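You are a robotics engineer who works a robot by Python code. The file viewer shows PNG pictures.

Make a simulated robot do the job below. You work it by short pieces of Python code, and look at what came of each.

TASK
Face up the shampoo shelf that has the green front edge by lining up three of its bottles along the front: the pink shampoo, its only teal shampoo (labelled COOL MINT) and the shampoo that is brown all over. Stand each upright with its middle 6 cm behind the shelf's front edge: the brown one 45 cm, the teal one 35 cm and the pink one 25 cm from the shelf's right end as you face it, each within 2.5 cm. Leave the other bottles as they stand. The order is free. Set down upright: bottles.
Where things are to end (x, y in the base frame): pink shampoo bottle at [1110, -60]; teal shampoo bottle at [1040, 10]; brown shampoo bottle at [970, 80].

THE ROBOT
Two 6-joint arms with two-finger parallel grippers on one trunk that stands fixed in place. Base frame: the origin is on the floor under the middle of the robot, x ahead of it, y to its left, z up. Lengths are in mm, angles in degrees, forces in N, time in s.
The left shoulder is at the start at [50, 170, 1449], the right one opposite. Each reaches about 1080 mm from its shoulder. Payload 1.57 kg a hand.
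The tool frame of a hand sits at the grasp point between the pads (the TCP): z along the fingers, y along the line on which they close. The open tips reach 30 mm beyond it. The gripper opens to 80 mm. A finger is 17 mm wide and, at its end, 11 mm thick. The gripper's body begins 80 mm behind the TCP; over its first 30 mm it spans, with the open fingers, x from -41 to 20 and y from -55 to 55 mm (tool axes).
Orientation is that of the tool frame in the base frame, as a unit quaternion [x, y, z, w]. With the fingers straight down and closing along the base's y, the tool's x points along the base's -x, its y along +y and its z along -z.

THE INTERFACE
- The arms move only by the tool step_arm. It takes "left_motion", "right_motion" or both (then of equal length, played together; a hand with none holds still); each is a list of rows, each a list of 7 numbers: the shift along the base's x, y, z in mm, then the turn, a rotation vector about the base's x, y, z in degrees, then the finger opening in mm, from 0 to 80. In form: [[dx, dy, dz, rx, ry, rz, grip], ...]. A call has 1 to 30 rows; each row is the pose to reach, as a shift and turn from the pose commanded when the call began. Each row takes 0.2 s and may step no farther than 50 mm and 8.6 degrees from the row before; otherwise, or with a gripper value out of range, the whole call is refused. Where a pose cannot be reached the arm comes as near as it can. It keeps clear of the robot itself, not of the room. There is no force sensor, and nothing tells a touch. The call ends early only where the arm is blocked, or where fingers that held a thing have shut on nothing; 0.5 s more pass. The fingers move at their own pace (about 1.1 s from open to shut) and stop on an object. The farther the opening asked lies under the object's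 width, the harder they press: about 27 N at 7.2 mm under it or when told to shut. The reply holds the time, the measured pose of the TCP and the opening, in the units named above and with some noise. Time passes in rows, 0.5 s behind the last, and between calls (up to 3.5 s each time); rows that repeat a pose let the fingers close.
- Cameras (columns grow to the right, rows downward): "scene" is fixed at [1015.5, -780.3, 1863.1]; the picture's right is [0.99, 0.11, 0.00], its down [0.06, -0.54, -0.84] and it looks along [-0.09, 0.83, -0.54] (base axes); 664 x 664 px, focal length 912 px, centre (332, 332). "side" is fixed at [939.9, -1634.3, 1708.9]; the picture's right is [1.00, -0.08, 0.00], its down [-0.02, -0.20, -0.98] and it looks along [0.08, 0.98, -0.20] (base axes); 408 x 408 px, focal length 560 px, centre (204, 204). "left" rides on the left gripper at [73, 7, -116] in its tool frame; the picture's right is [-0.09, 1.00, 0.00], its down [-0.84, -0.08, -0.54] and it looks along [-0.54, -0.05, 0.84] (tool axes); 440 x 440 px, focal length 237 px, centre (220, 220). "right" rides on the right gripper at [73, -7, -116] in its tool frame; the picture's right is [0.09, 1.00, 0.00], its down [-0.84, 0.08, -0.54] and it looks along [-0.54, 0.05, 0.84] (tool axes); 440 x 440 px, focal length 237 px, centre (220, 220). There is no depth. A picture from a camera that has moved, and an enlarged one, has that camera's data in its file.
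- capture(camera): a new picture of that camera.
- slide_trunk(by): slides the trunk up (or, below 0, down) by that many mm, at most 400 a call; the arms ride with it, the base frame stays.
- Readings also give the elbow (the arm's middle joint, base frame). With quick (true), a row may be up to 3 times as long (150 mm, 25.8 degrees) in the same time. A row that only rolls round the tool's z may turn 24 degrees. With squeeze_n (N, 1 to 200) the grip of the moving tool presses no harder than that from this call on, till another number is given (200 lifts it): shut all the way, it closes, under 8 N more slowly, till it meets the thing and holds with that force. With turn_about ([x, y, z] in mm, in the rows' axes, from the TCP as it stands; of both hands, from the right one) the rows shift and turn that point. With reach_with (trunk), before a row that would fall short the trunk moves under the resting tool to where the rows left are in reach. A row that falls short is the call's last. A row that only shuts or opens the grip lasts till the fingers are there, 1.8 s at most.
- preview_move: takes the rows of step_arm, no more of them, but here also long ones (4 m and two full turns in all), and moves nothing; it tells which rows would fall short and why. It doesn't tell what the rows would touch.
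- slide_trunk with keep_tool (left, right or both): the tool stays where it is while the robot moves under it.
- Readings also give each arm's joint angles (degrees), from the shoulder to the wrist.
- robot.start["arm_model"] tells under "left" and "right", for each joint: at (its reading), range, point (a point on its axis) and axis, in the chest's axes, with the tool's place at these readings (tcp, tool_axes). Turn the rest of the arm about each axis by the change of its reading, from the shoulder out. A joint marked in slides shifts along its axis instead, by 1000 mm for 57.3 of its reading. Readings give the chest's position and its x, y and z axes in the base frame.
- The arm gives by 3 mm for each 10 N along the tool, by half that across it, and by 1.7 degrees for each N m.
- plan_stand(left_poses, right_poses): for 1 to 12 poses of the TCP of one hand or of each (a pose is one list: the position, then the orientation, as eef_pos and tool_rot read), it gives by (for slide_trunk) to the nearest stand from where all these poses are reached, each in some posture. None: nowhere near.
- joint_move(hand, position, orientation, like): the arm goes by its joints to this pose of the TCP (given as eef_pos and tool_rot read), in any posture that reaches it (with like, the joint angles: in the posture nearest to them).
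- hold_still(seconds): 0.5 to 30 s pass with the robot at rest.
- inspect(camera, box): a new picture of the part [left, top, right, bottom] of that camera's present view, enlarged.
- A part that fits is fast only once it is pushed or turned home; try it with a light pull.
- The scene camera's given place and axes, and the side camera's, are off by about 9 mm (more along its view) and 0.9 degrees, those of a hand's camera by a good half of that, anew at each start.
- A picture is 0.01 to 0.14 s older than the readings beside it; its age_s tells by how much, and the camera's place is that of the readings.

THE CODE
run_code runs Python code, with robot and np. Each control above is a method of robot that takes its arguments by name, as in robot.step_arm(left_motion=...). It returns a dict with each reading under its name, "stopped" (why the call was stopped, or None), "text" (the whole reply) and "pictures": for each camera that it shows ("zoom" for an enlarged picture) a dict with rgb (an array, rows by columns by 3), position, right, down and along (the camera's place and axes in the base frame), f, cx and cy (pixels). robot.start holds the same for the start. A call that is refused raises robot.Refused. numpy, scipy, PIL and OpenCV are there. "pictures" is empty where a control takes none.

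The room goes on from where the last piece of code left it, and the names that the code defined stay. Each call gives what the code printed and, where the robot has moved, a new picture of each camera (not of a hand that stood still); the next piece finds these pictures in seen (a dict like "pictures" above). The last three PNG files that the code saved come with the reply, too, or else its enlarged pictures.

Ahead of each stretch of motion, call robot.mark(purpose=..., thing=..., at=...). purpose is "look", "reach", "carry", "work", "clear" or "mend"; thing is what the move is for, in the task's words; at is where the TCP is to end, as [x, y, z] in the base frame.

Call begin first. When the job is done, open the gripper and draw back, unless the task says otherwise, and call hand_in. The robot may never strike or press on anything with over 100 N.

Request:
begin()

```text
The code runs in /workdir/runs/start0.
clock: 0.0
left_eef_pos: [794.5, 169.9, 1227.5]
left_tool_rot: [0.0, 1.0, 0.0, -0.001]
left_gripper_width: 79.9
left_joint angles: [0.0, 0.0, 8.4, 11.2, 0.0, -90.0, 0.0]
left_elbow: [694.5, 171.2, 1449.1]
right_eef_pos: [793.5, -169.5, 1228.3]
right_tool_rot: [0.0, 1.0, 0.0, -0.001]
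right_gripper_width: 80.3
right_joint angles: [0.0, 0.0, 8.8, 10.9, 0.0, -90.0, 0.0]
right_elbow: [691.6, -169.1, 1450.1]
trunk travel left (down, up): [-954.0, 16.0]
chest position: [0.7, 0.7, 1449.8]
chest axes: [[1.0, 0.0, -0.0009], [0.0, 1.0, 0.0], [0.0009, 0.0, 1.0]]
at 0 s; pictures: scene, right, left, side
```

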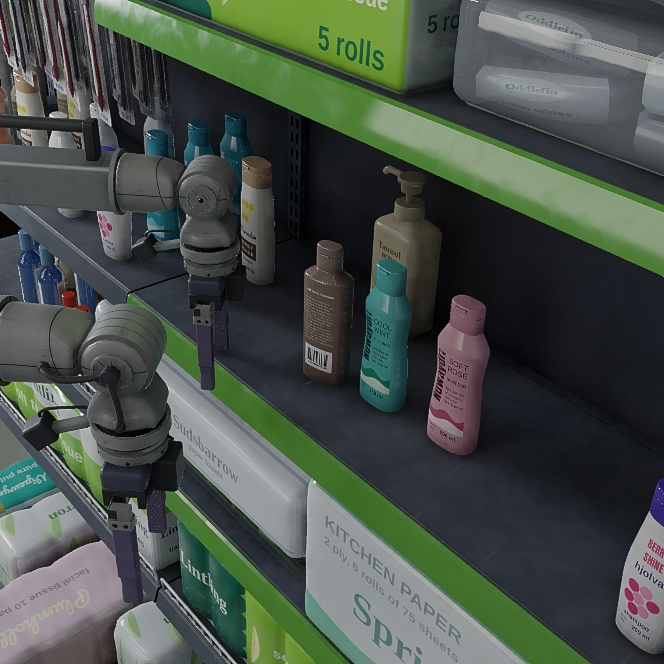

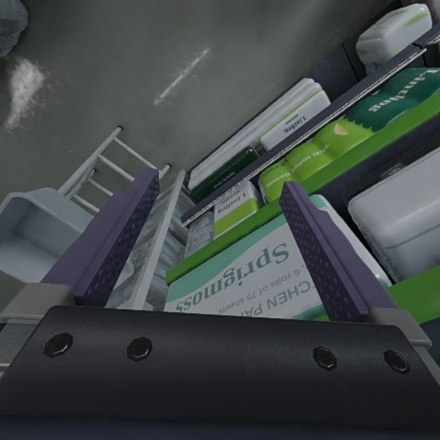

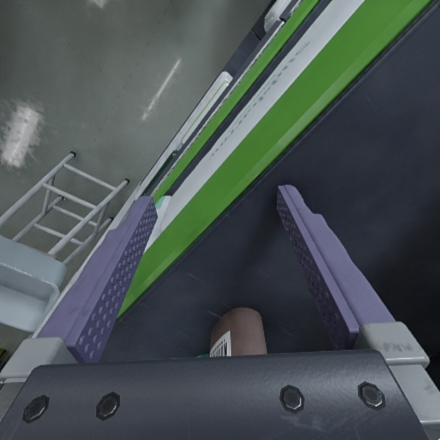

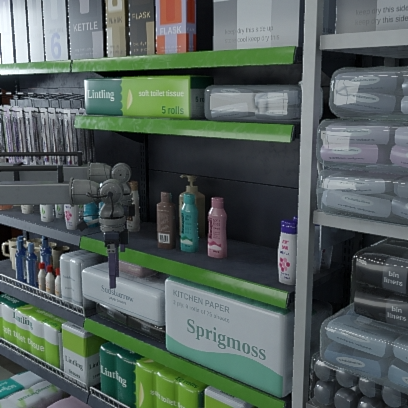

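```python
import json
for k,v in robot.start.items():
    if k not in('pictures',):
        print(k, v)
for k,p in robot.start['pictures'].items():
    print(k,{a:b for a,b in p.items() if a!='rgb'})
r=robot.inspect(camera='scene',box=[280,150,520,470])
print(r['text'])
r=robot.inspect(camera='side',box=[130,150,310,330])
```

```text
stopped None
text clock: 0.0
left_eef_pos: [794.5, 169.9, 1227.5]
left_tool_rot: [0.0, 1.0, 0.0, -0.001]
left_gripper_width: 79.9
left_joint angles: [0.0, 0.0, 8.4, 11.2, 0.0, -90.0, 0.0]
left_elbow: [694.5, 171.2, 1449.1]
right_eef_pos: [793.5, -169.5, 1228.3]
right_tool_rot: [0.0, 1.0, 0.0, -0.001]
right_gripper_width: 80.3
right_joint angles: [0.0, 0.0, 8.8, 10.9, 0.0, -90.0, 0.0]
right_elbow: [691.6, -169.1, 1450.1]
trunk travel left (down, up): [-954.0, 16.0]
chest position: [0.7, 0.7, 1449.8]
chest axes: [[1.0, 0.0, -0.0009], [0.0, 1.0, 0.0], [0.0009, 0.0, 1.0]]
clock 0.0
left_eef_pos [794.5, 169.9, 1227.5]
left_tool_rot [0.0, 1.0, 0.0, -0.001]
left_gripper_width 79.9
left_joint angles [0.0, 0.0, 8.4, 11.2, 0.0, -90.0, 0.0]
left_elbow [694.5, 171.2, 1449.1]
right_eef_pos [793.5, -169.5, 1228.3]
right_tool_rot [0.0, 1.0, 0.0, -0.001]
right_gripper_width 80.3
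right_joint angles [0.0, 0.0, 8.8, 10.9, 0.0, -90.0, 0.0]
right_elbow [691.6, -169.1, 1450.1]
trunk travel left (down, up) [-954.0, 16.0]
chest position [0.7, 0.7, 1449.8]
chest axes [[1.0, 0.0, -0.0009], [0.0, 1.0, 0.0], [0.0009, 0.0, 1.0]]
arm_model {'left': {'at': [0.0, 0.0, 8.39, 11.24, 0.0, -90.0, 0.0], 'range': [[-107.0, 107.0], [0.0, 0.0], [0.0, 14.0], [0.0, 14.0], [-164.0, 164.0], [-115.0, 115.0], [-172.0, 172.0]], 'point': [[48.8, 170.0, -109.3], [48.7, 170.0, 0.7], [475.1, 170.0, 1.1], [691.2, 170.0, 1.3], [691.2, 170.0, 1.3], [791.2, 170.0, 1.4], [791.3, 170.0, -63.6]], 'axis': [[-0.0009, 0.0, 1.0], [0.0, 0.0, 0.0], [1.0, 0.0, 0.0009], [1.0, 0.0, 0.0009], [-1.0, 0.0, -0.0009], [0.0, -1.0, 0.0], [-0.0009, 0.0, 1.0]], 'slides': [False, False, True, True, False, False, False], 'tcp': [791.4, 170.0, -218.6], 'tool_axes': [[-1.0, 0.0, -0.0009], [0.0, 1.0, 0.0], [0.0009, 0.0, -1.0]]}, 'right': {'at': [0.0, 0.0, 8.77, 10.85, 0.0, -90.0, 0.0], 'range': [[-107.0, 107.0], [0.0, 0.0], [0.0, 14.0], [0.0, 14.0], [-164.0, 164.0], [-115.0, 115.0], [-172.0, 172.0]], 'point': [[48.8, -170.0, -109.3], [48.7, -170.0, 0.7], [481.8, -170.0, 1.1], [691.2, -170.0, 1.3], [691.2, -170.0, 1.3], [791.2, -170.0, 1.4], [791.3, -170.0, -63.6]], 'axis': [[0.0009, 0.0, -1.0], [0.0, 0.0, 0.0], [1.0, 0.0, 0.0009], [1.0, 0.0, 0.0009], [1.0, 0.0, 0.0009], [0.0, -1.0, 0.0001], [0.0009, -0.0001, -1.0]], 'slides': [False, False, True, True, False, False, False], 'tcp': [791.4, -170.0, -218.6], 'tool_axes': [[-1.0, 0.0, -0.0009], [0.0, 1.0, -0.0001], [0.0009, -0.0001, -1.0]]}}
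scene {'position': array([1015.5, -780.3, 1863.1]), 'right': array([0.9943, 0.1062, 0.    ]), 'down': array([ 0.0577, -0.5405, -0.8394]), 'along': array([-0.0891,  0.8346, -0.5436]), 'f': 912.2, 'cx': 332.0, 'cy': 332.0, 'age_s': 0.084}
right {'position': array([ 720.2, -176.6, 1344.3]), 'right': array([-0.0928,  0.9957, -0.    ]), 'down': array([0.8374, 0.078 , 0.5409]), 'along': array([ 0.5386,  0.0501, -0.8411]), 'f': 236.6, 'cx': 220.0, 'cy': 220.0, 'age_s': 0.036}
left {'position': array([ 720.2,  179.4, 1342.7]), 'right': array([ 0.0925,  0.9958, -0.0014]), 'down': array([ 0.8379, -0.077 ,  0.5403]), 'along': array([ 0.5379, -0.0512, -0.8415]), 'f': 236.6, 'cx': 220.0, 'cy': 220.0, 'age_s': 0.039}
side {'position': array([  939.9, -1634.3,  1708.9]), 'right': array([ 0.9969, -0.0789,  0.    ]), 'down': array([-0.0159, -0.2009, -0.9795]), 'along': array([ 0.0772,  0.9764, -0.2015]), 'f': 560.5, 'cx': 204.0, 'cy': 204.0, 'age_s': 0.079}
2.07 times; it has an f, cx and cy of its own
at 0 s; pictures: 002_zoom.png, 003_zoom.png
```

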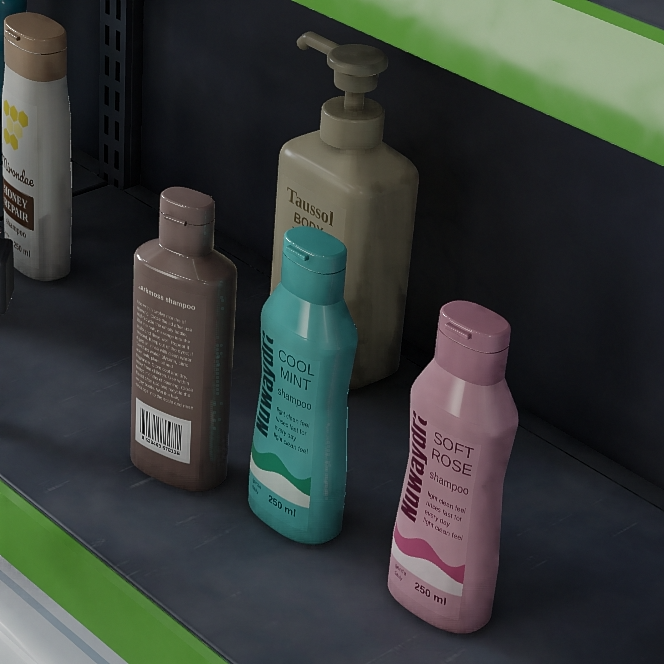

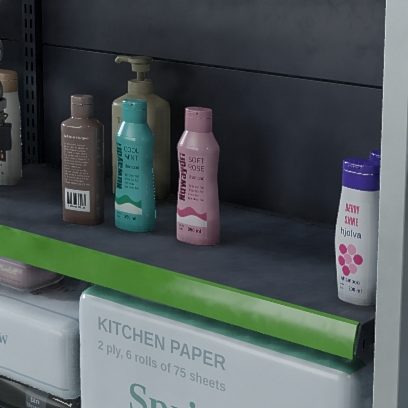

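```python
from PIL import Image, ImageDraw
import cv2
Z={}
def zoom(cam,box,name=None,gamma=0.7,scale=1):
    r=robot.inspect(camera=cam,box=box)
    p=r['pictures']['zoom']
    if name:
        Z[name]=p
        im=(255*(p['rgb']/255.)**gamma).astype(np.uint8)
        im=Image.fromarray(im)
        if scale!=1: im=im.resize((im.width*scale,im.height*scale),Image.BICUBIC)
        im.save(name+'.png')
    return p
def ray(p,u,v):
    d=np.array(p['along'])+np.array(p['right'])*(u-p['cx'])/p['f']+np.array(p['down'])*(v-p['cy'])/p['f']
    return np.array(p['position']),d/np.linalg.norm(d)
def proj(p,X):
    d=np.array(X,float)-np.array(p['position'])
    z=d@np.array(p['along'])
    return np.stack([p['cx']+p['f']*(d@np.array(p['right']))/z,p['cy']+p['f']*(d@np.array(p['down']))/z],-1)
def tri(rays):
    A=np.zeros((3,3));b=np.zeros(3)
    for o,d in rays:
        M=np.eye(3)-np.outer(d,d);A+=M;b+=M@o
    X=np.linalg.solve(A,b)
    return X,[np.linalg.norm(np.cross(X-o,d)) for o,d in rays]
def onz(p,u,v,z):
    o,d=ray(p,u,v);return o+d*(z-o[2])/d[2]
zoom('scene',[280,225,520,465],'sc1')
zoom('side',[150,180,235,265],'sd1',scale=2)
zoom('side',[60,140,200,280],'sd2',scale=2)
for k,p in Z.items(): print(k,p['rgb'].shape,{a:b for a,b in p.items() if a!='rgb'})
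```

```text
sc1 (664, 664, 3) {'position': array([1015.5, -780.3, 1863.1]), 'right': array([0.9943, 0.1062, 0.    ]), 'down': array([ 0.0577, -0.5405, -0.8394]), 'along': array([-0.0891,  0.8346, -0.5436]), 'f': 2523.6, 'cx': 143.9, 'cy': 296.0, 'age_s': 0.084}
sd1 (408, 408, 3) {'position': array([  939.9, -1634.3,  1708.9]), 'right': array([ 0.9969, -0.0789,  0.    ]), 'down': array([-0.0159, -0.2009, -0.9795]), 'along': array([ 0.0772,  0.9764, -0.2015]), 'f': 2690.3, 'cx': 259.2, 'cy': 115.2, 'age_s': 0.079}
sd2 (408, 408, 3) {'position': array([  939.9, -1634.3,  1708.9]), 'right': array([ 0.9969, -0.0789,  0.    ]), 'down': array([-0.0159, -0.2009, -0.9795]), 'along': array([ 0.0772,  0.9764, -0.2015]), 'f': 1633.4, 'cx': 419.7, 'cy': 186.5, 'age_s': 0.079}
at 0 s; pictures: sc1.png, sd1.png, sd2.png
```

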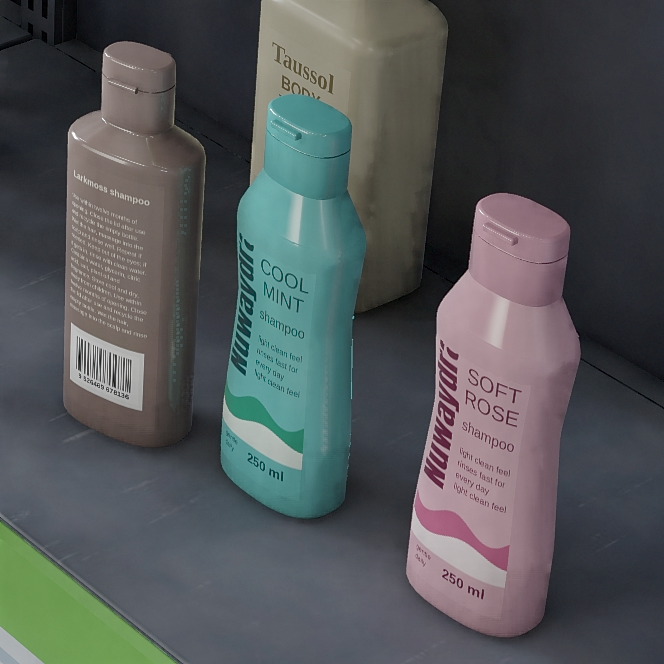

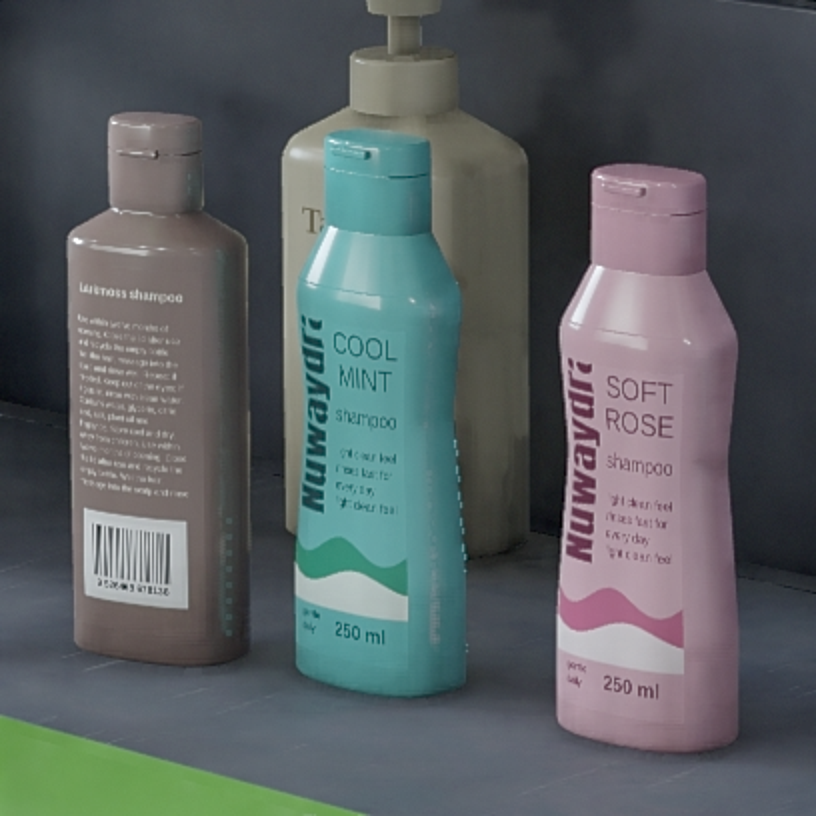

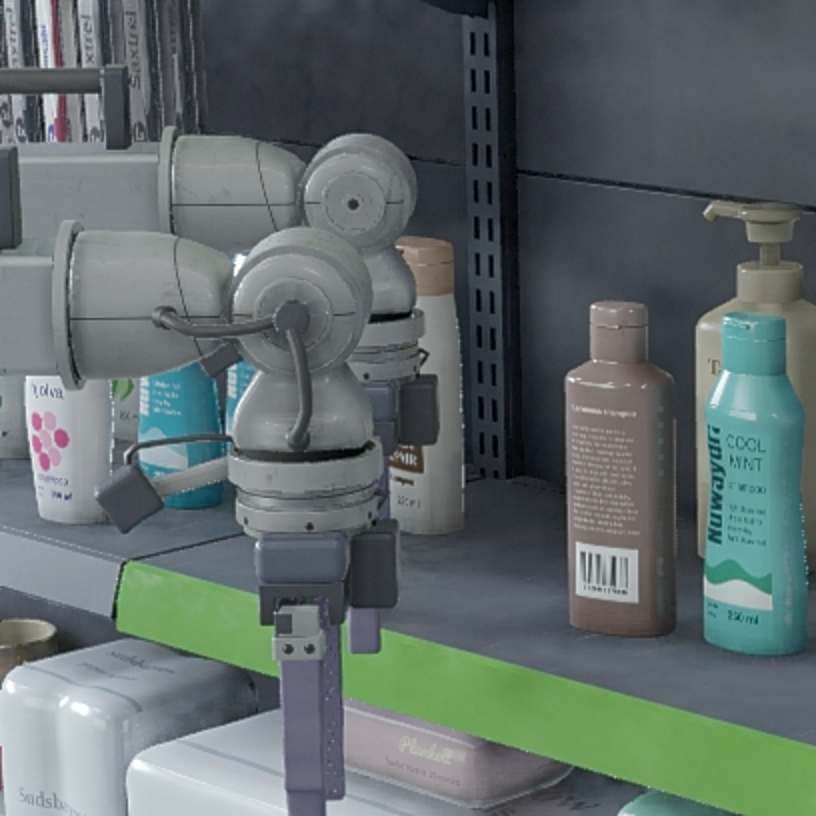

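```python
np.set_printoptions(precision=1,suppress=True)
pairs={'brown top':((139,54),(156,120)),'teal top':((310,113),(378,137)),'pink top':((523,214),(650,173)),
'barcode tl':((71,323),(84,508)),'barcode tr':((144,354),(187,521)),'barcode br':((141,412),(188,610)),'barcode bl':((70,379),(85,594)),
'teal 250':((265,467),(360,634)),'pink 250':((463,584),(631,687)),'teal tab':((285,133),(352,153)),'pink tab':((500,236),(624,189))}
for k,(a,b) in pairs.items():
    X,e=tri([ray(Z['sc1'],*a),ray(Z['sd1'],b[0]/2,b[1]/2)])
    print(k,X,np.array(e))
zoom('scene',[150,140,290,400],'sc2')
zoom('scene',[20,300,220,620],'sc3')
zoom('side',[85,200,165,290],'sd3',scale=2)
for n in ['sc2','sc3','sd3']:
    p=Z[n]; im=Image.open(n+'.png'); s=im.width/p['rgb'].shape[1]; d=ImageDraw.Draw(im)
    for h in ['left','right']:
        c=np.array(robot.start[h+'_eef_pos'])
        pts=[c+[sx*8.5,sy*yy,-30] for sx in(-1,1) for sy in(-1,1) for yy in (40,51)]+[c+[0,0,220]]
        for X in pts:
            u,v=proj(p,X)*s; d.ellipse([u-2,v-2,u+2,v+2],fill='red')
    im.save(n+'.png')
```

```text
brown top [ 939.    96.4 1397.5] [20.4 20.4]
teal top [1008.8   63.5 1394.9] [20.6 20.6]
pink top [1089.9    9.7 1389.7] [21.3 21.3]
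barcode tl [ 911.6   97.4 1267.6] [22.2 22.2]
barcode tr [ 944.8   80.9 1266. ] [22.4 22.4]
barcode br [ 944.1   81.7 1235.5] [23.1 23.1]
barcode bl [ 911.    98.9 1237.7] [22.6 22.6]
teal 250 [ 999.    54.7 1232.3] [23.2 23.2]
pink 250 [1081.3   -3.7 1227.2] [23.2 23.2]
teal tab [ 999.9   51.2 1392.4] [20.6 20.6]
pink tab [1081.1   -2.6 1387.3] [20.7 20.7]
at 0 s; pictures: sc2.png, sc3.png, sd3.png
```

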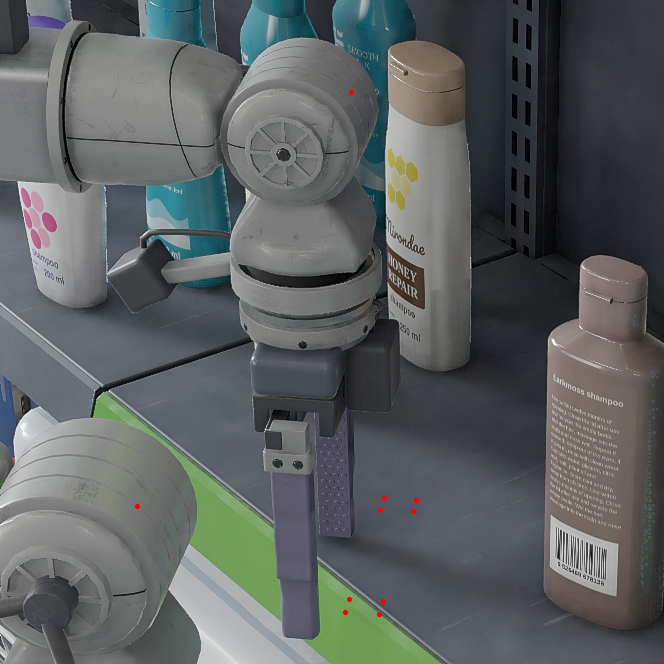

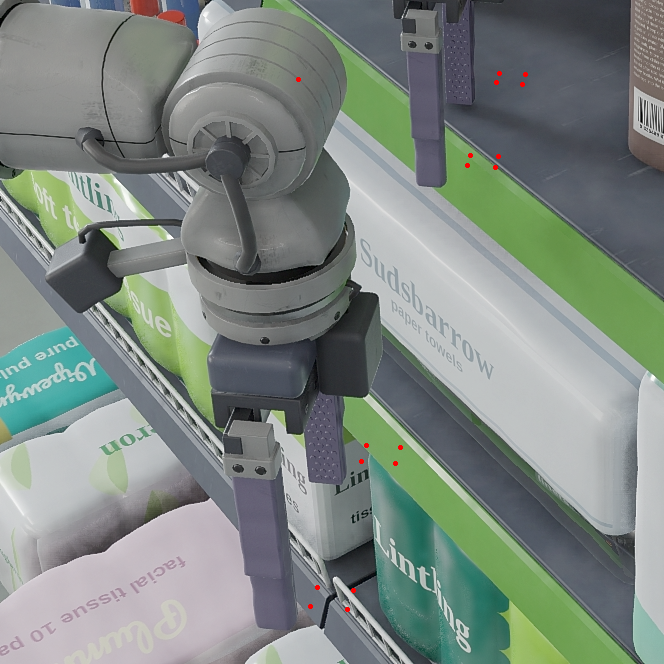

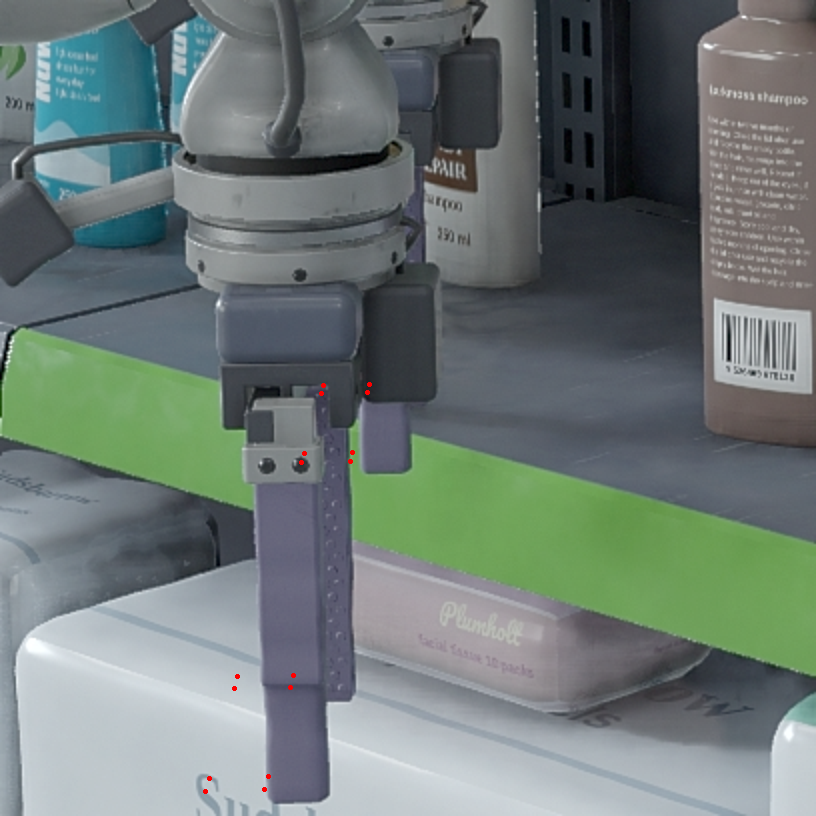

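```python
zoom('scene',[280,444,500,664],'sc4')
zoom('side',[160,265,260,365],'sd4',scale=2)
zoom('left',[0,0,440,440],'lf0',scale=2)
```

```text
at 0 s; pictures: sc4.png, sd4.png, lf0.png
```

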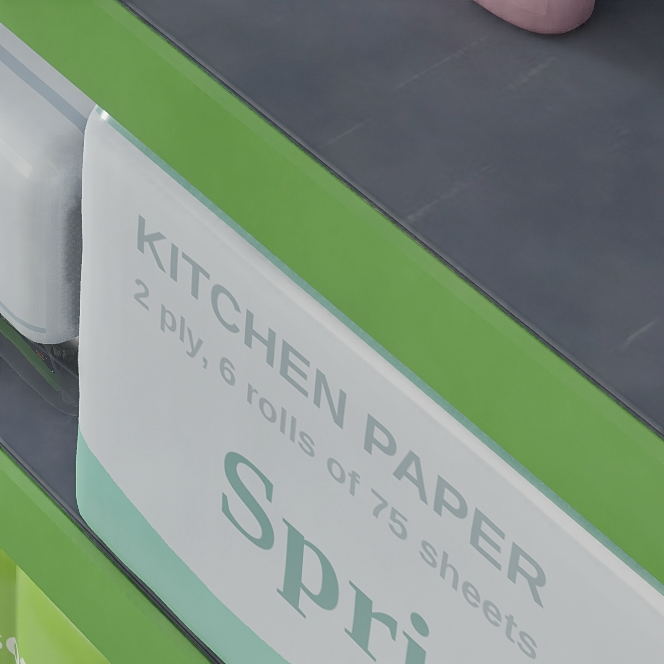

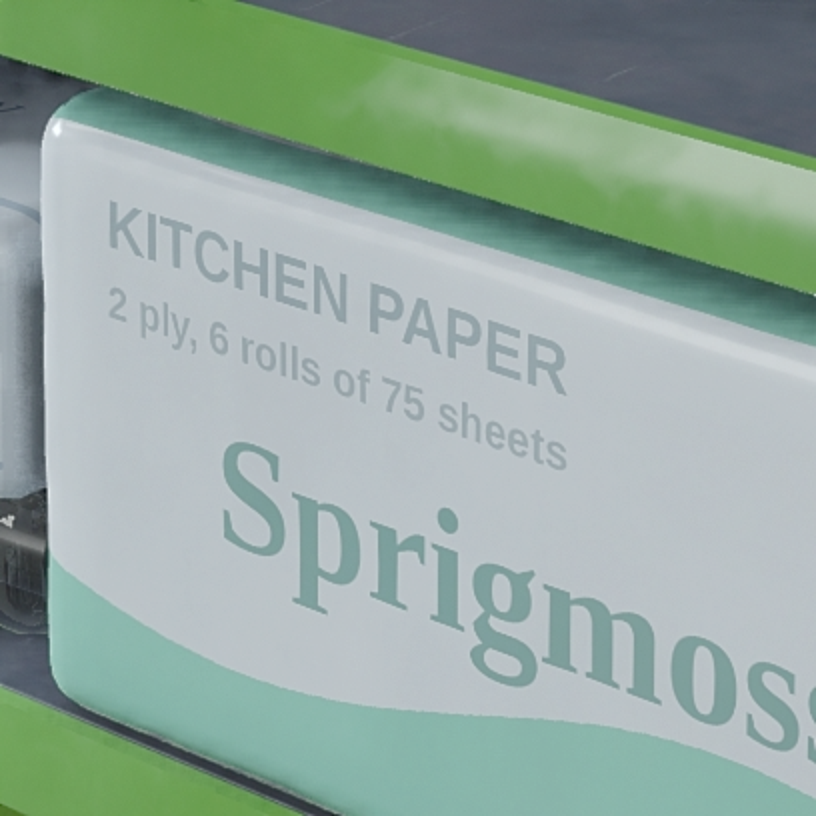

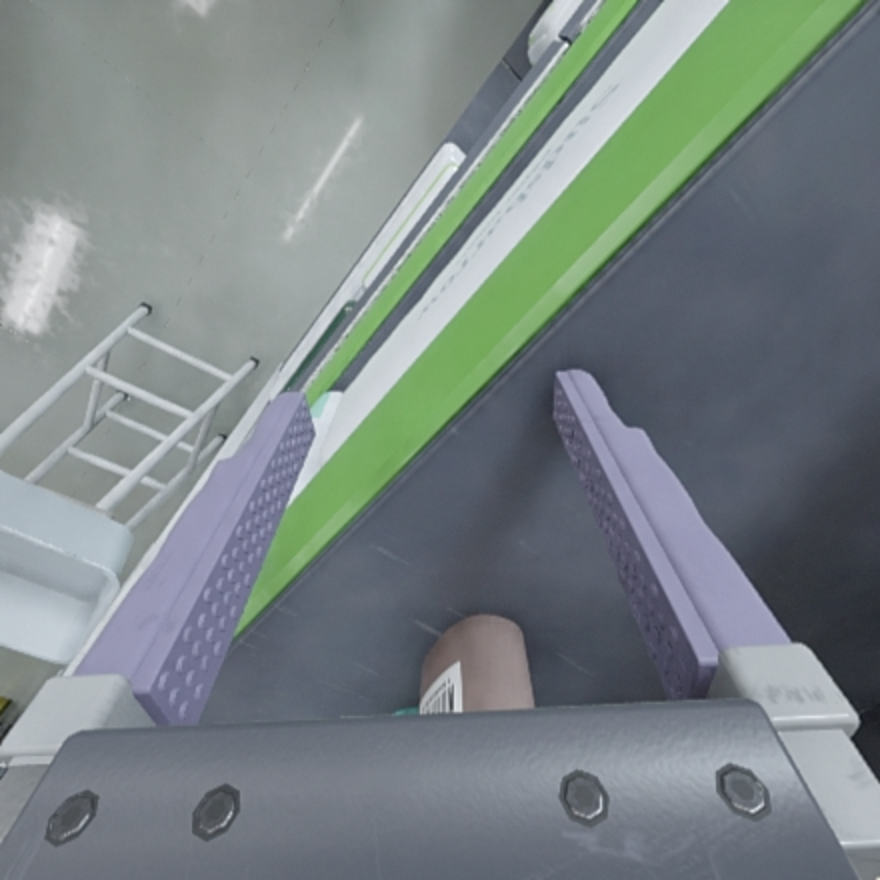

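```python
zoom('scene',[290,0,490,200],'sc5')
zoom('side',[150,70,230,150],'sd5',scale=2)
zoom('right',[0,0,440,440],'rt0',scale=2)
```

```text
at 0 s; pictures: sc5.png, sd5.png, rt0.png
```

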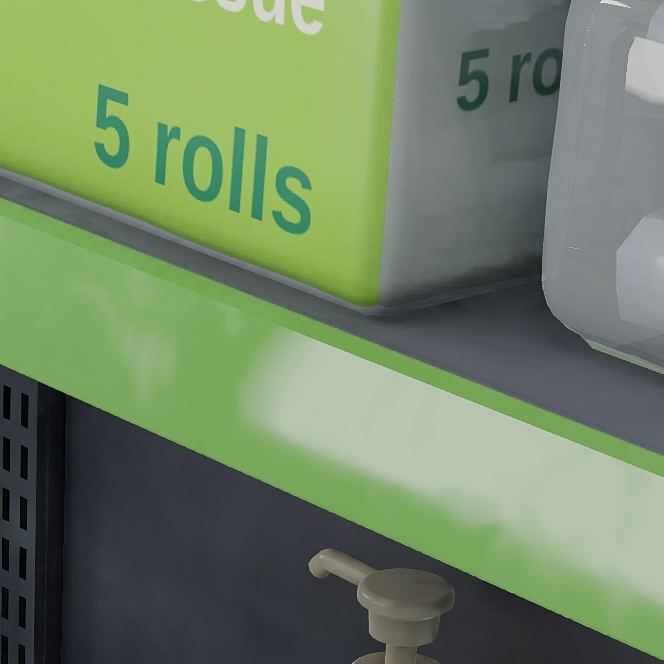

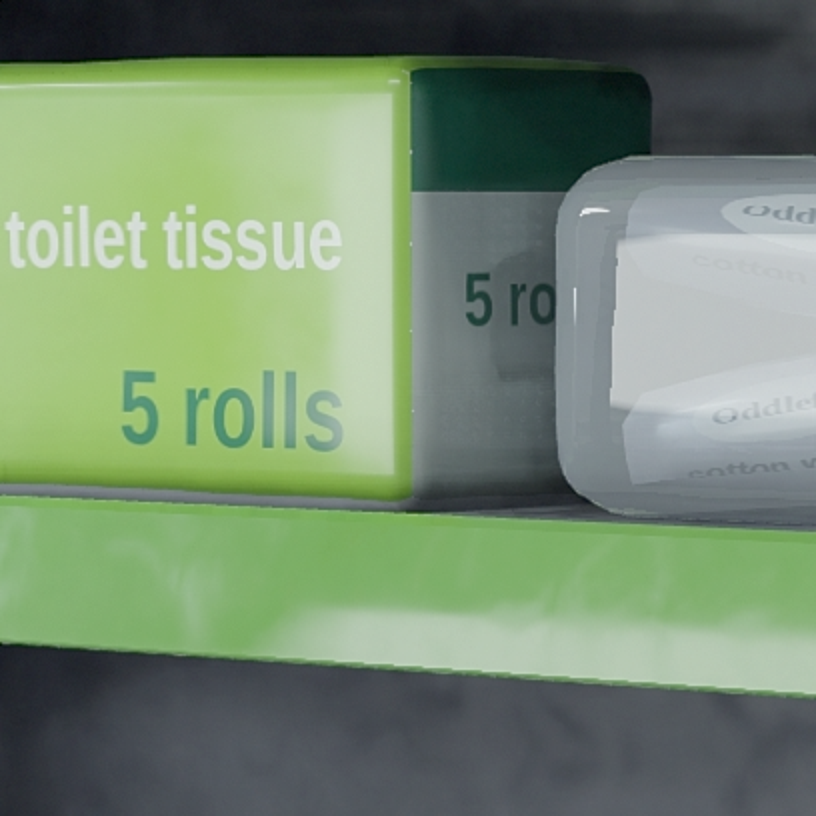

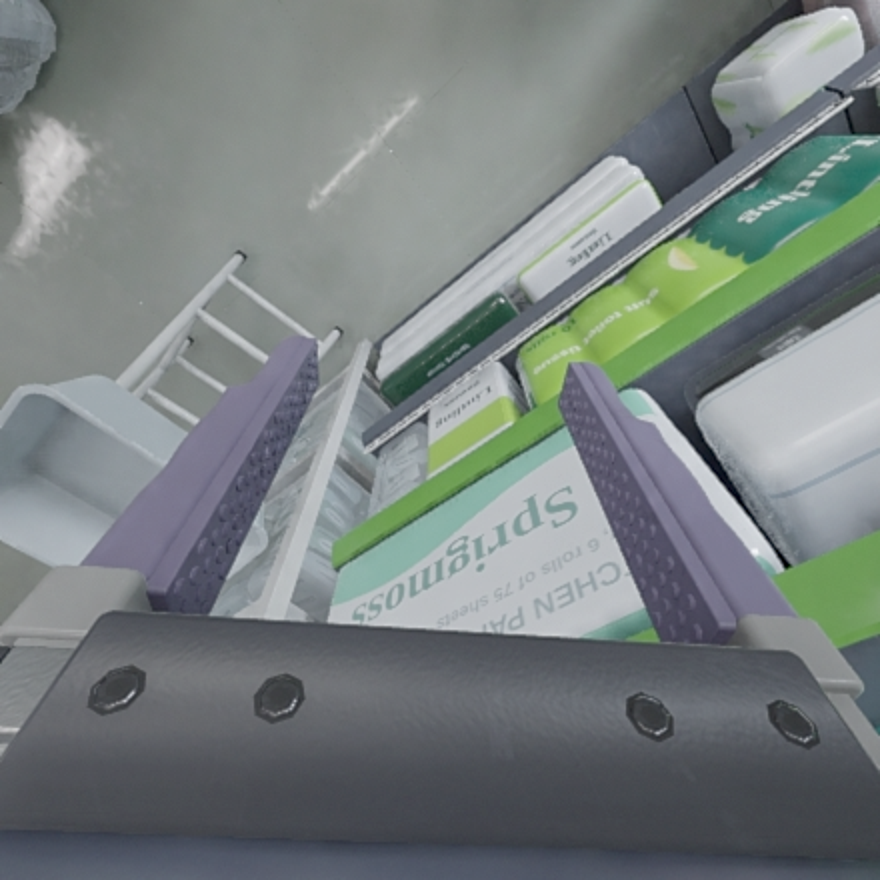

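```python
zoom('scene',[464,464,664,664],'sc6')
zoom('side',[230,210,335,315],'sd6',scale=2)
zoom('scene',[60,0,200,140],'sc7')
```

```text
at 0 s; pictures: sc6.png, sd6.png, sc7.png
```

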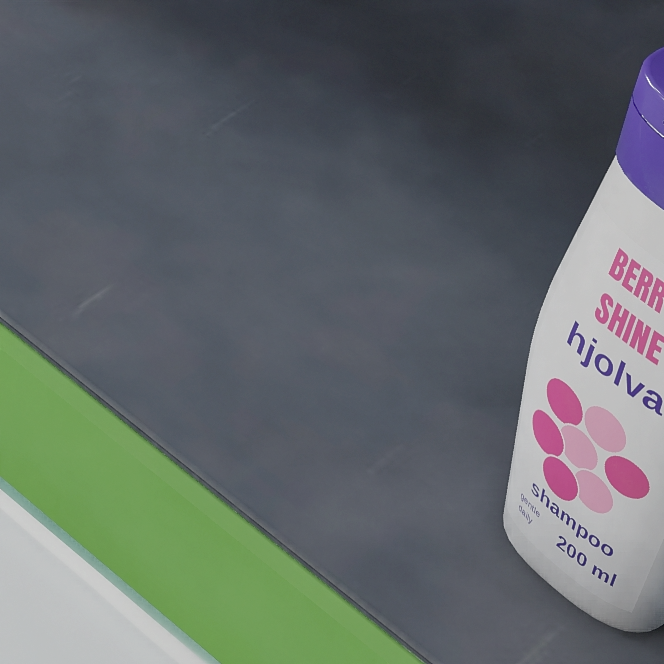

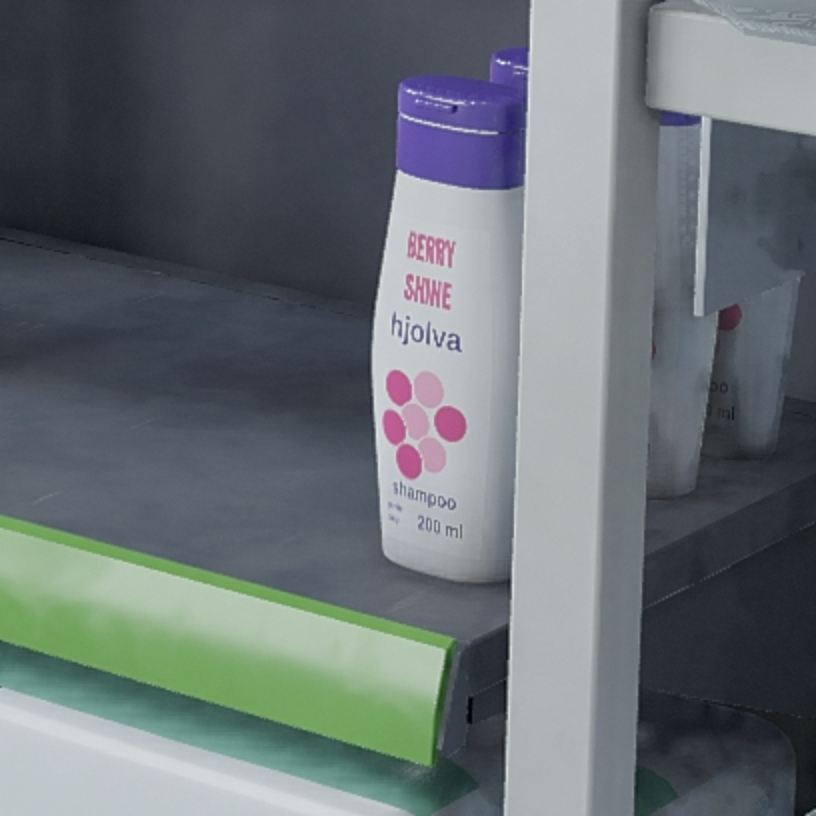

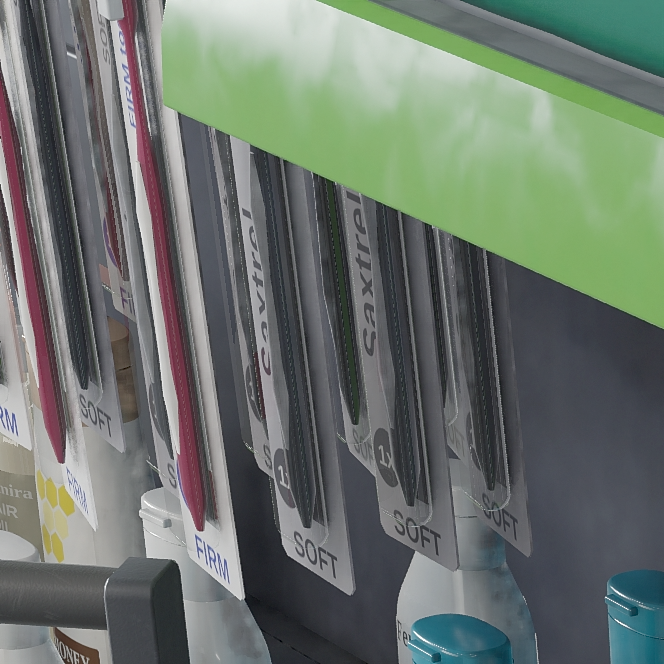

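```python
from scipy.spatial.transform import Rotation as Rot
from scipy.optimize import least_squares
CAM={'sc':0,'sd':1,'lf':2,'rt':3}
SC={n:(1 if n.startswith('sc') else 2) for n in Z}
def corr(p,c):
    R=np.stack([p['right'],p['down'],p['along']],1)
    R2=R@Rot.from_rotvec(np.radians(c[3:6])).as_matrix()
    q=dict(p);q['position']=np.array(p['position'])+R@c[:3];q['right'],q['down'],q['along']=R2.T
    return q
L=np.array([793.6,170.5,1229.]);Rr=np.array([793.3,-169.5,1229.3])
known=[('sc2',(283,636),L+[-8.5,-50,-30]),('sc2',(317,639),L+[8.5,-50,-30]),('sc2',(320,535),L+[-8.5,40,-30]),('sc2',(353,537),L+[8.5,40,-30]),
('sc3',(257,627),Rr+[-8.5,-50,-30]),('sc3',(294,630),Rr+[8.5,-50,-30]),('sc3',(309,481),Rr+[-8.5,40,-30]),('sc3',(343,484),Rr+[8.5,40,-30]),
('sd3',(270,803),Rr+[-8.5,-50,-30]),('sd3',(329,801),Rr+[8.5,-50,-30]),('sd3',(352,701),Rr+[8.5,40,-30]),('sd3',(362,473),L+[-8.5,-50,-30]),('sd3',(410,472),L+[8.5,-50,-30])]
Ls=np.array(robot.start['left_eef_pos']);Rs=np.array(robot.start['right_eef_pos'])
Ls=Z['lf0']['position']-np.array([-73,7,116]);Rs=Z['rt0']['position']-np.array([-73,-7,116])
known+=[('lf0',(303,393),Ls+[-8.5,-40,-30]),('lf0',(314,432),Ls+[8.5,-40,-30]),('lf0',(557,373),Ls+[-8.5,40,-30]),('lf0',(554,415),Ls+[8.5,40,-30]),
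('rt0',(317,341),Rs+[-8.5,-40,-30]),('rt0',(318,381),Rs+[8.5,-40,-30]),('rt0',(571,363),Rs+[-8.5,40,-30]),('rt0',(559,402),Rs+[8.5,40,-30])]
ties={k:[('sc1',a),('sd1',b)] for k,(a,b) in pairs.items()}
ties['barcode bl'].append(('lf0',(460,661)))
ties.update({'K':[('sc4',(138,215)),('sd4',(109,201))],'R':[('sc4',(543,607)),('sd4',(567,396))],'idot':[('sc4',(420,625)),('sd4',(448,521)),('rt0',(479,561))],
'6':[('sc4',(227,372)),('sd4',(219,339)),('rt0',(591,546))],'75':[('sc4',(390,518)),('sd4',(403,401)),('rt0',(503,589))],
'pfoot':[('sc4',(291,603)),('sd4',(310,605)),('rt0',(532,497))],
'5tl':[('sc5',(99,85)),('sd5',(126,372))],'l2b':[('sc5',(256,219)),('sd5',(291,448))],'o':[('sc5',(203,170)),('sd5',(232,420))],'5s':[('sc5',(473,80)),('sd5',(479,299))],
'berry':[('sc6',(627,477)),('sd6',(450,424))],'berry2':[('sc6',(564,401)),('sd6',(399,387))],
'hubL':[('sc2',(283,154)),('sd2',(353,204))],'edgeL':[('sc2',(102,391)),('sd3',(20,328))],'spout':[('sc5',(318,570)),('sd2',(710,215))],
'ladder1':[('lf0',(146,308)),('rt0',(240,256))],'ladder2':[('lf0',(253,362)),('rt0',(338,331))],'pumptop':[('sc5',(407,585)),('sd2',(771,206))]})
# lines: 0 = green strip's top back edge, 1 = its bottom edge, 2 = upper strip's bottom edge, 3 = upper top
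lines=[(0,'sc4',(121,0)),(0,'sc4',(664,440)),(0,'sc6',(0,320)),(0,'sc6',(421,663)),(0,'sc2',(102,391)),(0,'sc1',(0,522)),(0,'sd3',(20,328)),(0,'sd3',(816,543)),(0,'sd4',(240,0)),(0,'sd4',(816,157)),(0,'sd6',(0,516)),(0,'sd6',(455,638)),(0,'lf0',(868,0)),(0,'lf0',(236,635)),
(1,'sc4',(0,22)),(1,'sc6',(0,479)),(1,'sd3',(0,436)),(1,'sd4',(0,56)),(1,'sd4',(816,295)),(1,'sd6',(432,766)),(1,'lf0',(728,0)),(1,'lf0',(289,505)),(1,'rt0',(880,531)),(1,'rt0',(775,574)),
(2,'sc5',(0,364)),(2,'sc5',(664,659)),(2,'sc7',(165,105)),(2,'sd5',(0,642)),(2,'sd5',(816,698)),
(3,'sc5',(0,198)),(3,'sc5',(664,457)),(3,'sd5',(0,495)),(3,'sd5',(816,532))]
def BA():
    global C,th,LN,P
    names=list(ties)
    x0=np.concatenate([np.zeros(24),[45],[680,1180,670,1140,680,1540,690,1580],np.concatenate([tri([ray(Z[n],uv[0]/SC[n],uv[1]/SC[n]) for n,uv in ties[k]])[0] for k in names])])
    def res(x,verbose=False):
        C=x[:24].reshape(4,6);th=np.radians(x[24]);LN=x[25:33].reshape(4,2);P=x[33:].reshape(-1,3)
        Q={n:corr(p,C[CAM[n[:2]]]) for n,p in Z.items()}
        r=[(C/np.array([[6,6,10,.7,.7,.7]]*2+[[3,3,4,.4,.4,.4]]*2)).ravel()]
        def sig(n,X,mm): 
            return np.hypot(1.0 if n[:2] in('sc','sd') else 0.7,mm*Q[n]['f']/np.linalg.norm(X-Q[n]['position']))
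        for n,uv,X in known:
            e=(proj(Q[n],X)-np.array(uv)/SC[n])/sig(n,X,1.0);r.append(e)
            if verbose and np.abs(e).max()>1.5:print(n,uv,e)
        for k,X in zip(names,P):
            for n,uv in ties[k]:
                e=(proj(Q[n],X)-np.array(uv)/SC[n])/sig(n,X,0.3 if n[:2] in('sc','sd') else 1.0);r.append(e)
                if verbose and np.abs(e).max()>1.5:print(k,n,e)
            if k=='hubL': r.append([(X[0]-793.3)/1.5,(X[2]-1449.5)/1.5])
            if k.startswith('ladder'): r.append([(X[2]-10)/15])
        nn=np.array([np.cos(th),np.sin(th),0]);t=np.array([-np.sin(th),np.cos(th),0])
        for i,n,uv in lines:
            o,d=ray(Q[n],uv[0]/SC[n],uv[1]/SC[n]);m=np.cross(d,t);m/=np.linalg.norm(m)
            e=(nn*LN[i,0]+[0,0,LN[i,1]]-o)@m/1.0;r.append([e])
            if verbose and abs(e)>1.5:print('line',i,n,uv,e)
        return np.concatenate(r)
    s=least_squares(res,x0,loss='soft_l1',x_scale='jac');res(s.x,True);x=s.x
    sd=np.sqrt(np.diag(np.linalg.inv(s.jac.T@s.jac)))
    C=x[:24].reshape(4,6);th=x[24];LN=x[25:33].reshape(4,2);P=dict(zip(names,x[33:].reshape(-1,3)))
    print(np.round(C,2),th,sd[24],LN,sd[25:33],s.cost)
    for k,e in zip(names,sd[33:].reshape(-1,3)):print(k,P[k],e)
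BA()
```

```text
idot rt0 [1.  2.4]
[[-4.  -4.8 -8.5  0.6  1.7 -0.8]
 [ 0.9 -2.  -1.1  0.1 -0.7  0.2]
 [ 2.2 -5.5  6.6 -0.1  0.2 -0.1]
 [-0.7  3.8  6.8 -0.3  0.1 -0.2]] 44.73000370774551 0.19792380923374991 [[ 693.8 1195.8]
 [ 680.7 1154.1]
 [ 683.6 1583.9]
 [ 694.  1626.1]] [2.2 1.1 2.1 1.2 4.  1.7 4.4 1.8] 24.62309090457212
brown top [ 937.1  180.2 1380.9] [1.  3.5 1.6]
teal top [1011.6  135.3 1381.9] [1.1 3.3 1.7]
pink top [1096.3   64.9 1381.5] [1.3 3.  1.7]
barcode tl [ 910.1  171.9 1246.8] [0.8 3.  1.7]
barcode tr [ 945.4  150.8 1246.8] [0.8 2.9 1.7]
barcode br [ 945.   150.4 1215.4] [0.8 2.8 1.7]
barcode bl [ 909.8  173.4 1215.1] [0.7 1.3 1. ]
teal 250 [1002.8  115.7 1215.2] [0.9 2.7 1.7]
pink 250 [1088.4   43.8 1215.5] [1.1 2.4 1.7]
teal tab [1002.2  121.6 1379.2] [1.1 3.2 1.6]
pink tab [1087.1   51.1 1379.1] [1.3 2.9 1.6]
K [ 953.8   14.6 1105.1] [0.8 2.2 1.8]
R [1110.7 -141.1 1085.7] [1.3 1.8 1.8]
idot [1072.4 -103.8 1023.7] [1.2 1.7 1.8]
6 [ 993.6  -27.2 1066.1] [0.9 2.1 2.1]
75 [1057.9  -89.2 1063.8] [1.1 1.6 1.7]
pfoot [1025.   -56.1  970.9] [1.1 1.9 1.9]
5tl [ 931.    60.8 1662.8] [1.6 4.8 1.7]
l2b [ 977.8   12.3 1642.5] [1.6 4.5 1.7]
o [ 962.    30.2 1649.7] [1.6 4.7 1.7]
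5s [1031.1   -1.  1684. ] [1.8 5.1 1.9]
berry [1258.6 -218.9 1252. ] [1.9 1.9 1.7]
berry2 [1243.9 -202.2 1260.4] [1.9 2.  1.7]
hubL [ 794.5  135.2 1448.4] [1.1 3.6 1.4]
edgeL [ 632.1  344.9 1196.7] [1.4 3.9 1.9]
spout [ 994.4  356.7 1404.6] [1.2 6.3 2.6]
ladder1 [1056.5 -683.4    7.5] [ 7.5 10.  14.1]
ladder2 [1240.  -426.6   13.7] [ 8.7  7.9 14. ]
pumptop [1029.9  321.5 1415. ] [1.3 6.  2.6]
at 0 s; pictures: none, as the robot has not moved
```

```python
def Q(n): return corr(Z[n],C[CAM[n[:2]]])
def width(n,uvl,uvr,c):
    out=[]
    for uv in (uvl,uvr):
        o,d=ray(Q(n),uv[0]/SC[n],uv[1]/SC[n]);h=d[:2]/np.linalg.norm(d[:2]);s=(c[:2]-o[:2])@h/np.linalg.norm(d[:2]);X=o+s*d
        out+= [ (X[:2]-c[:2])@np.array([h[1],-h[0]]),X[2]]
    return np.array(out+[out[2]-out[0],np.degrees(np.arctan2(h[1],h[0]))])
for k,ls in {'brown top':[((109,180),(203,180)),((67,250),(248,250)),((75,630),(250,640))],'teal top':[((325,200),(431,200)),((297,290),(461,290)),((300,420),(455,420)),((295,600),(466,600)),((297,670),(466,680))],'pink top':[((591,240),(706,240)),((560,330),(738,330)),((564,460),(729,460)),((556,650),(739,650)),((558,720),(737,730))]}.items():
    for a,b in ls: print(k,width('sd1',a,b,P[k]))
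def ring(c,z,a,b,yaw,e=2.6):
    t=np.linspace(0,2*np.pi,80);u=np.sign(np.cos(t))*np.abs(np.cos(t))**(2/e)*a;v=np.sign(np.sin(t))*np.abs(np.sin(t))**(2/e)*b
    y=np.radians(yaw);n=np.array([np.cos(y),np.sin(y),0]);w=np.array([-n[1],n[0],0])
    return np.array([c[0],c[1],z])+u[:,None]*w+v[:,None]*n
def draw(p,curves,name,s=1,gamma=.7):
    im=Image.fromarray((255*(p['rgb']/255.)**gamma).astype(np.uint8));im=im.resize((int(im.width*s),int(im.height*s)),Image.BICUBIC);d=ImageDraw.Draw(im)
    for c in curves: d.line([tuple(x) for x in proj(p,c)*s],fill='yellow',width=1)
    im.save(name+'.png')
cur=[ring(P['brown top'],1195,36,18,58,3.5),ring(P['brown top'],1337,36,18,58,3.5),ring(P['brown top'],1379,18,13,58,3)]
for k in('teal top','pink top'):
    cur+=[ring(P[k],1195,36,20,56),ring(P[k],1380,21.5,14.5,56)]
draw(Q('sc1'),cur,'o1',1.5);draw(Q('sd1'),cur,'o2',2.4);draw(Q('lf0'),cur[:1],'o3',2)
```

```text
brown top [ -16.2 1360.3   15.9 1359.7   32.1   89.6]
brown top [ -31.1 1336.2   30.9 1335.    62.1   89.1]
brown top [ -31.4 1201.1   29.4 1195.9   60.8   89.2]
teal top [ -18.2 1360.7   17.4 1360.3   35.6   87.1]
teal top [ -28.  1330.    27.2 1329.3   55.2   86.8]
teal top [ -27.6 1285.    24.8 1284.3   52.4   86.9]
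teal top [ -30.2 1222.    28.  1221.2   58.2   86.8]
teal top [ -29.9 1197.3   27.8 1192.9   57.7   86.8]
pink top [ -19.  1359.5   18.2 1359.5   37.2   84.2]
pink top [ -29.2 1329.7   28.6 1329.7   57.8   83.8]
pink top [ -28.1 1286.2   25.8 1286.2   53.9   83.9]
pink top [ -31.  1221.9   29.2 1221.9   60.2   83.8]
pink top [ -30.5 1197.9   28.6 1194.5   59.    83.8]
at 0 s; pictures: o1.png, o2.png, o3.png
```

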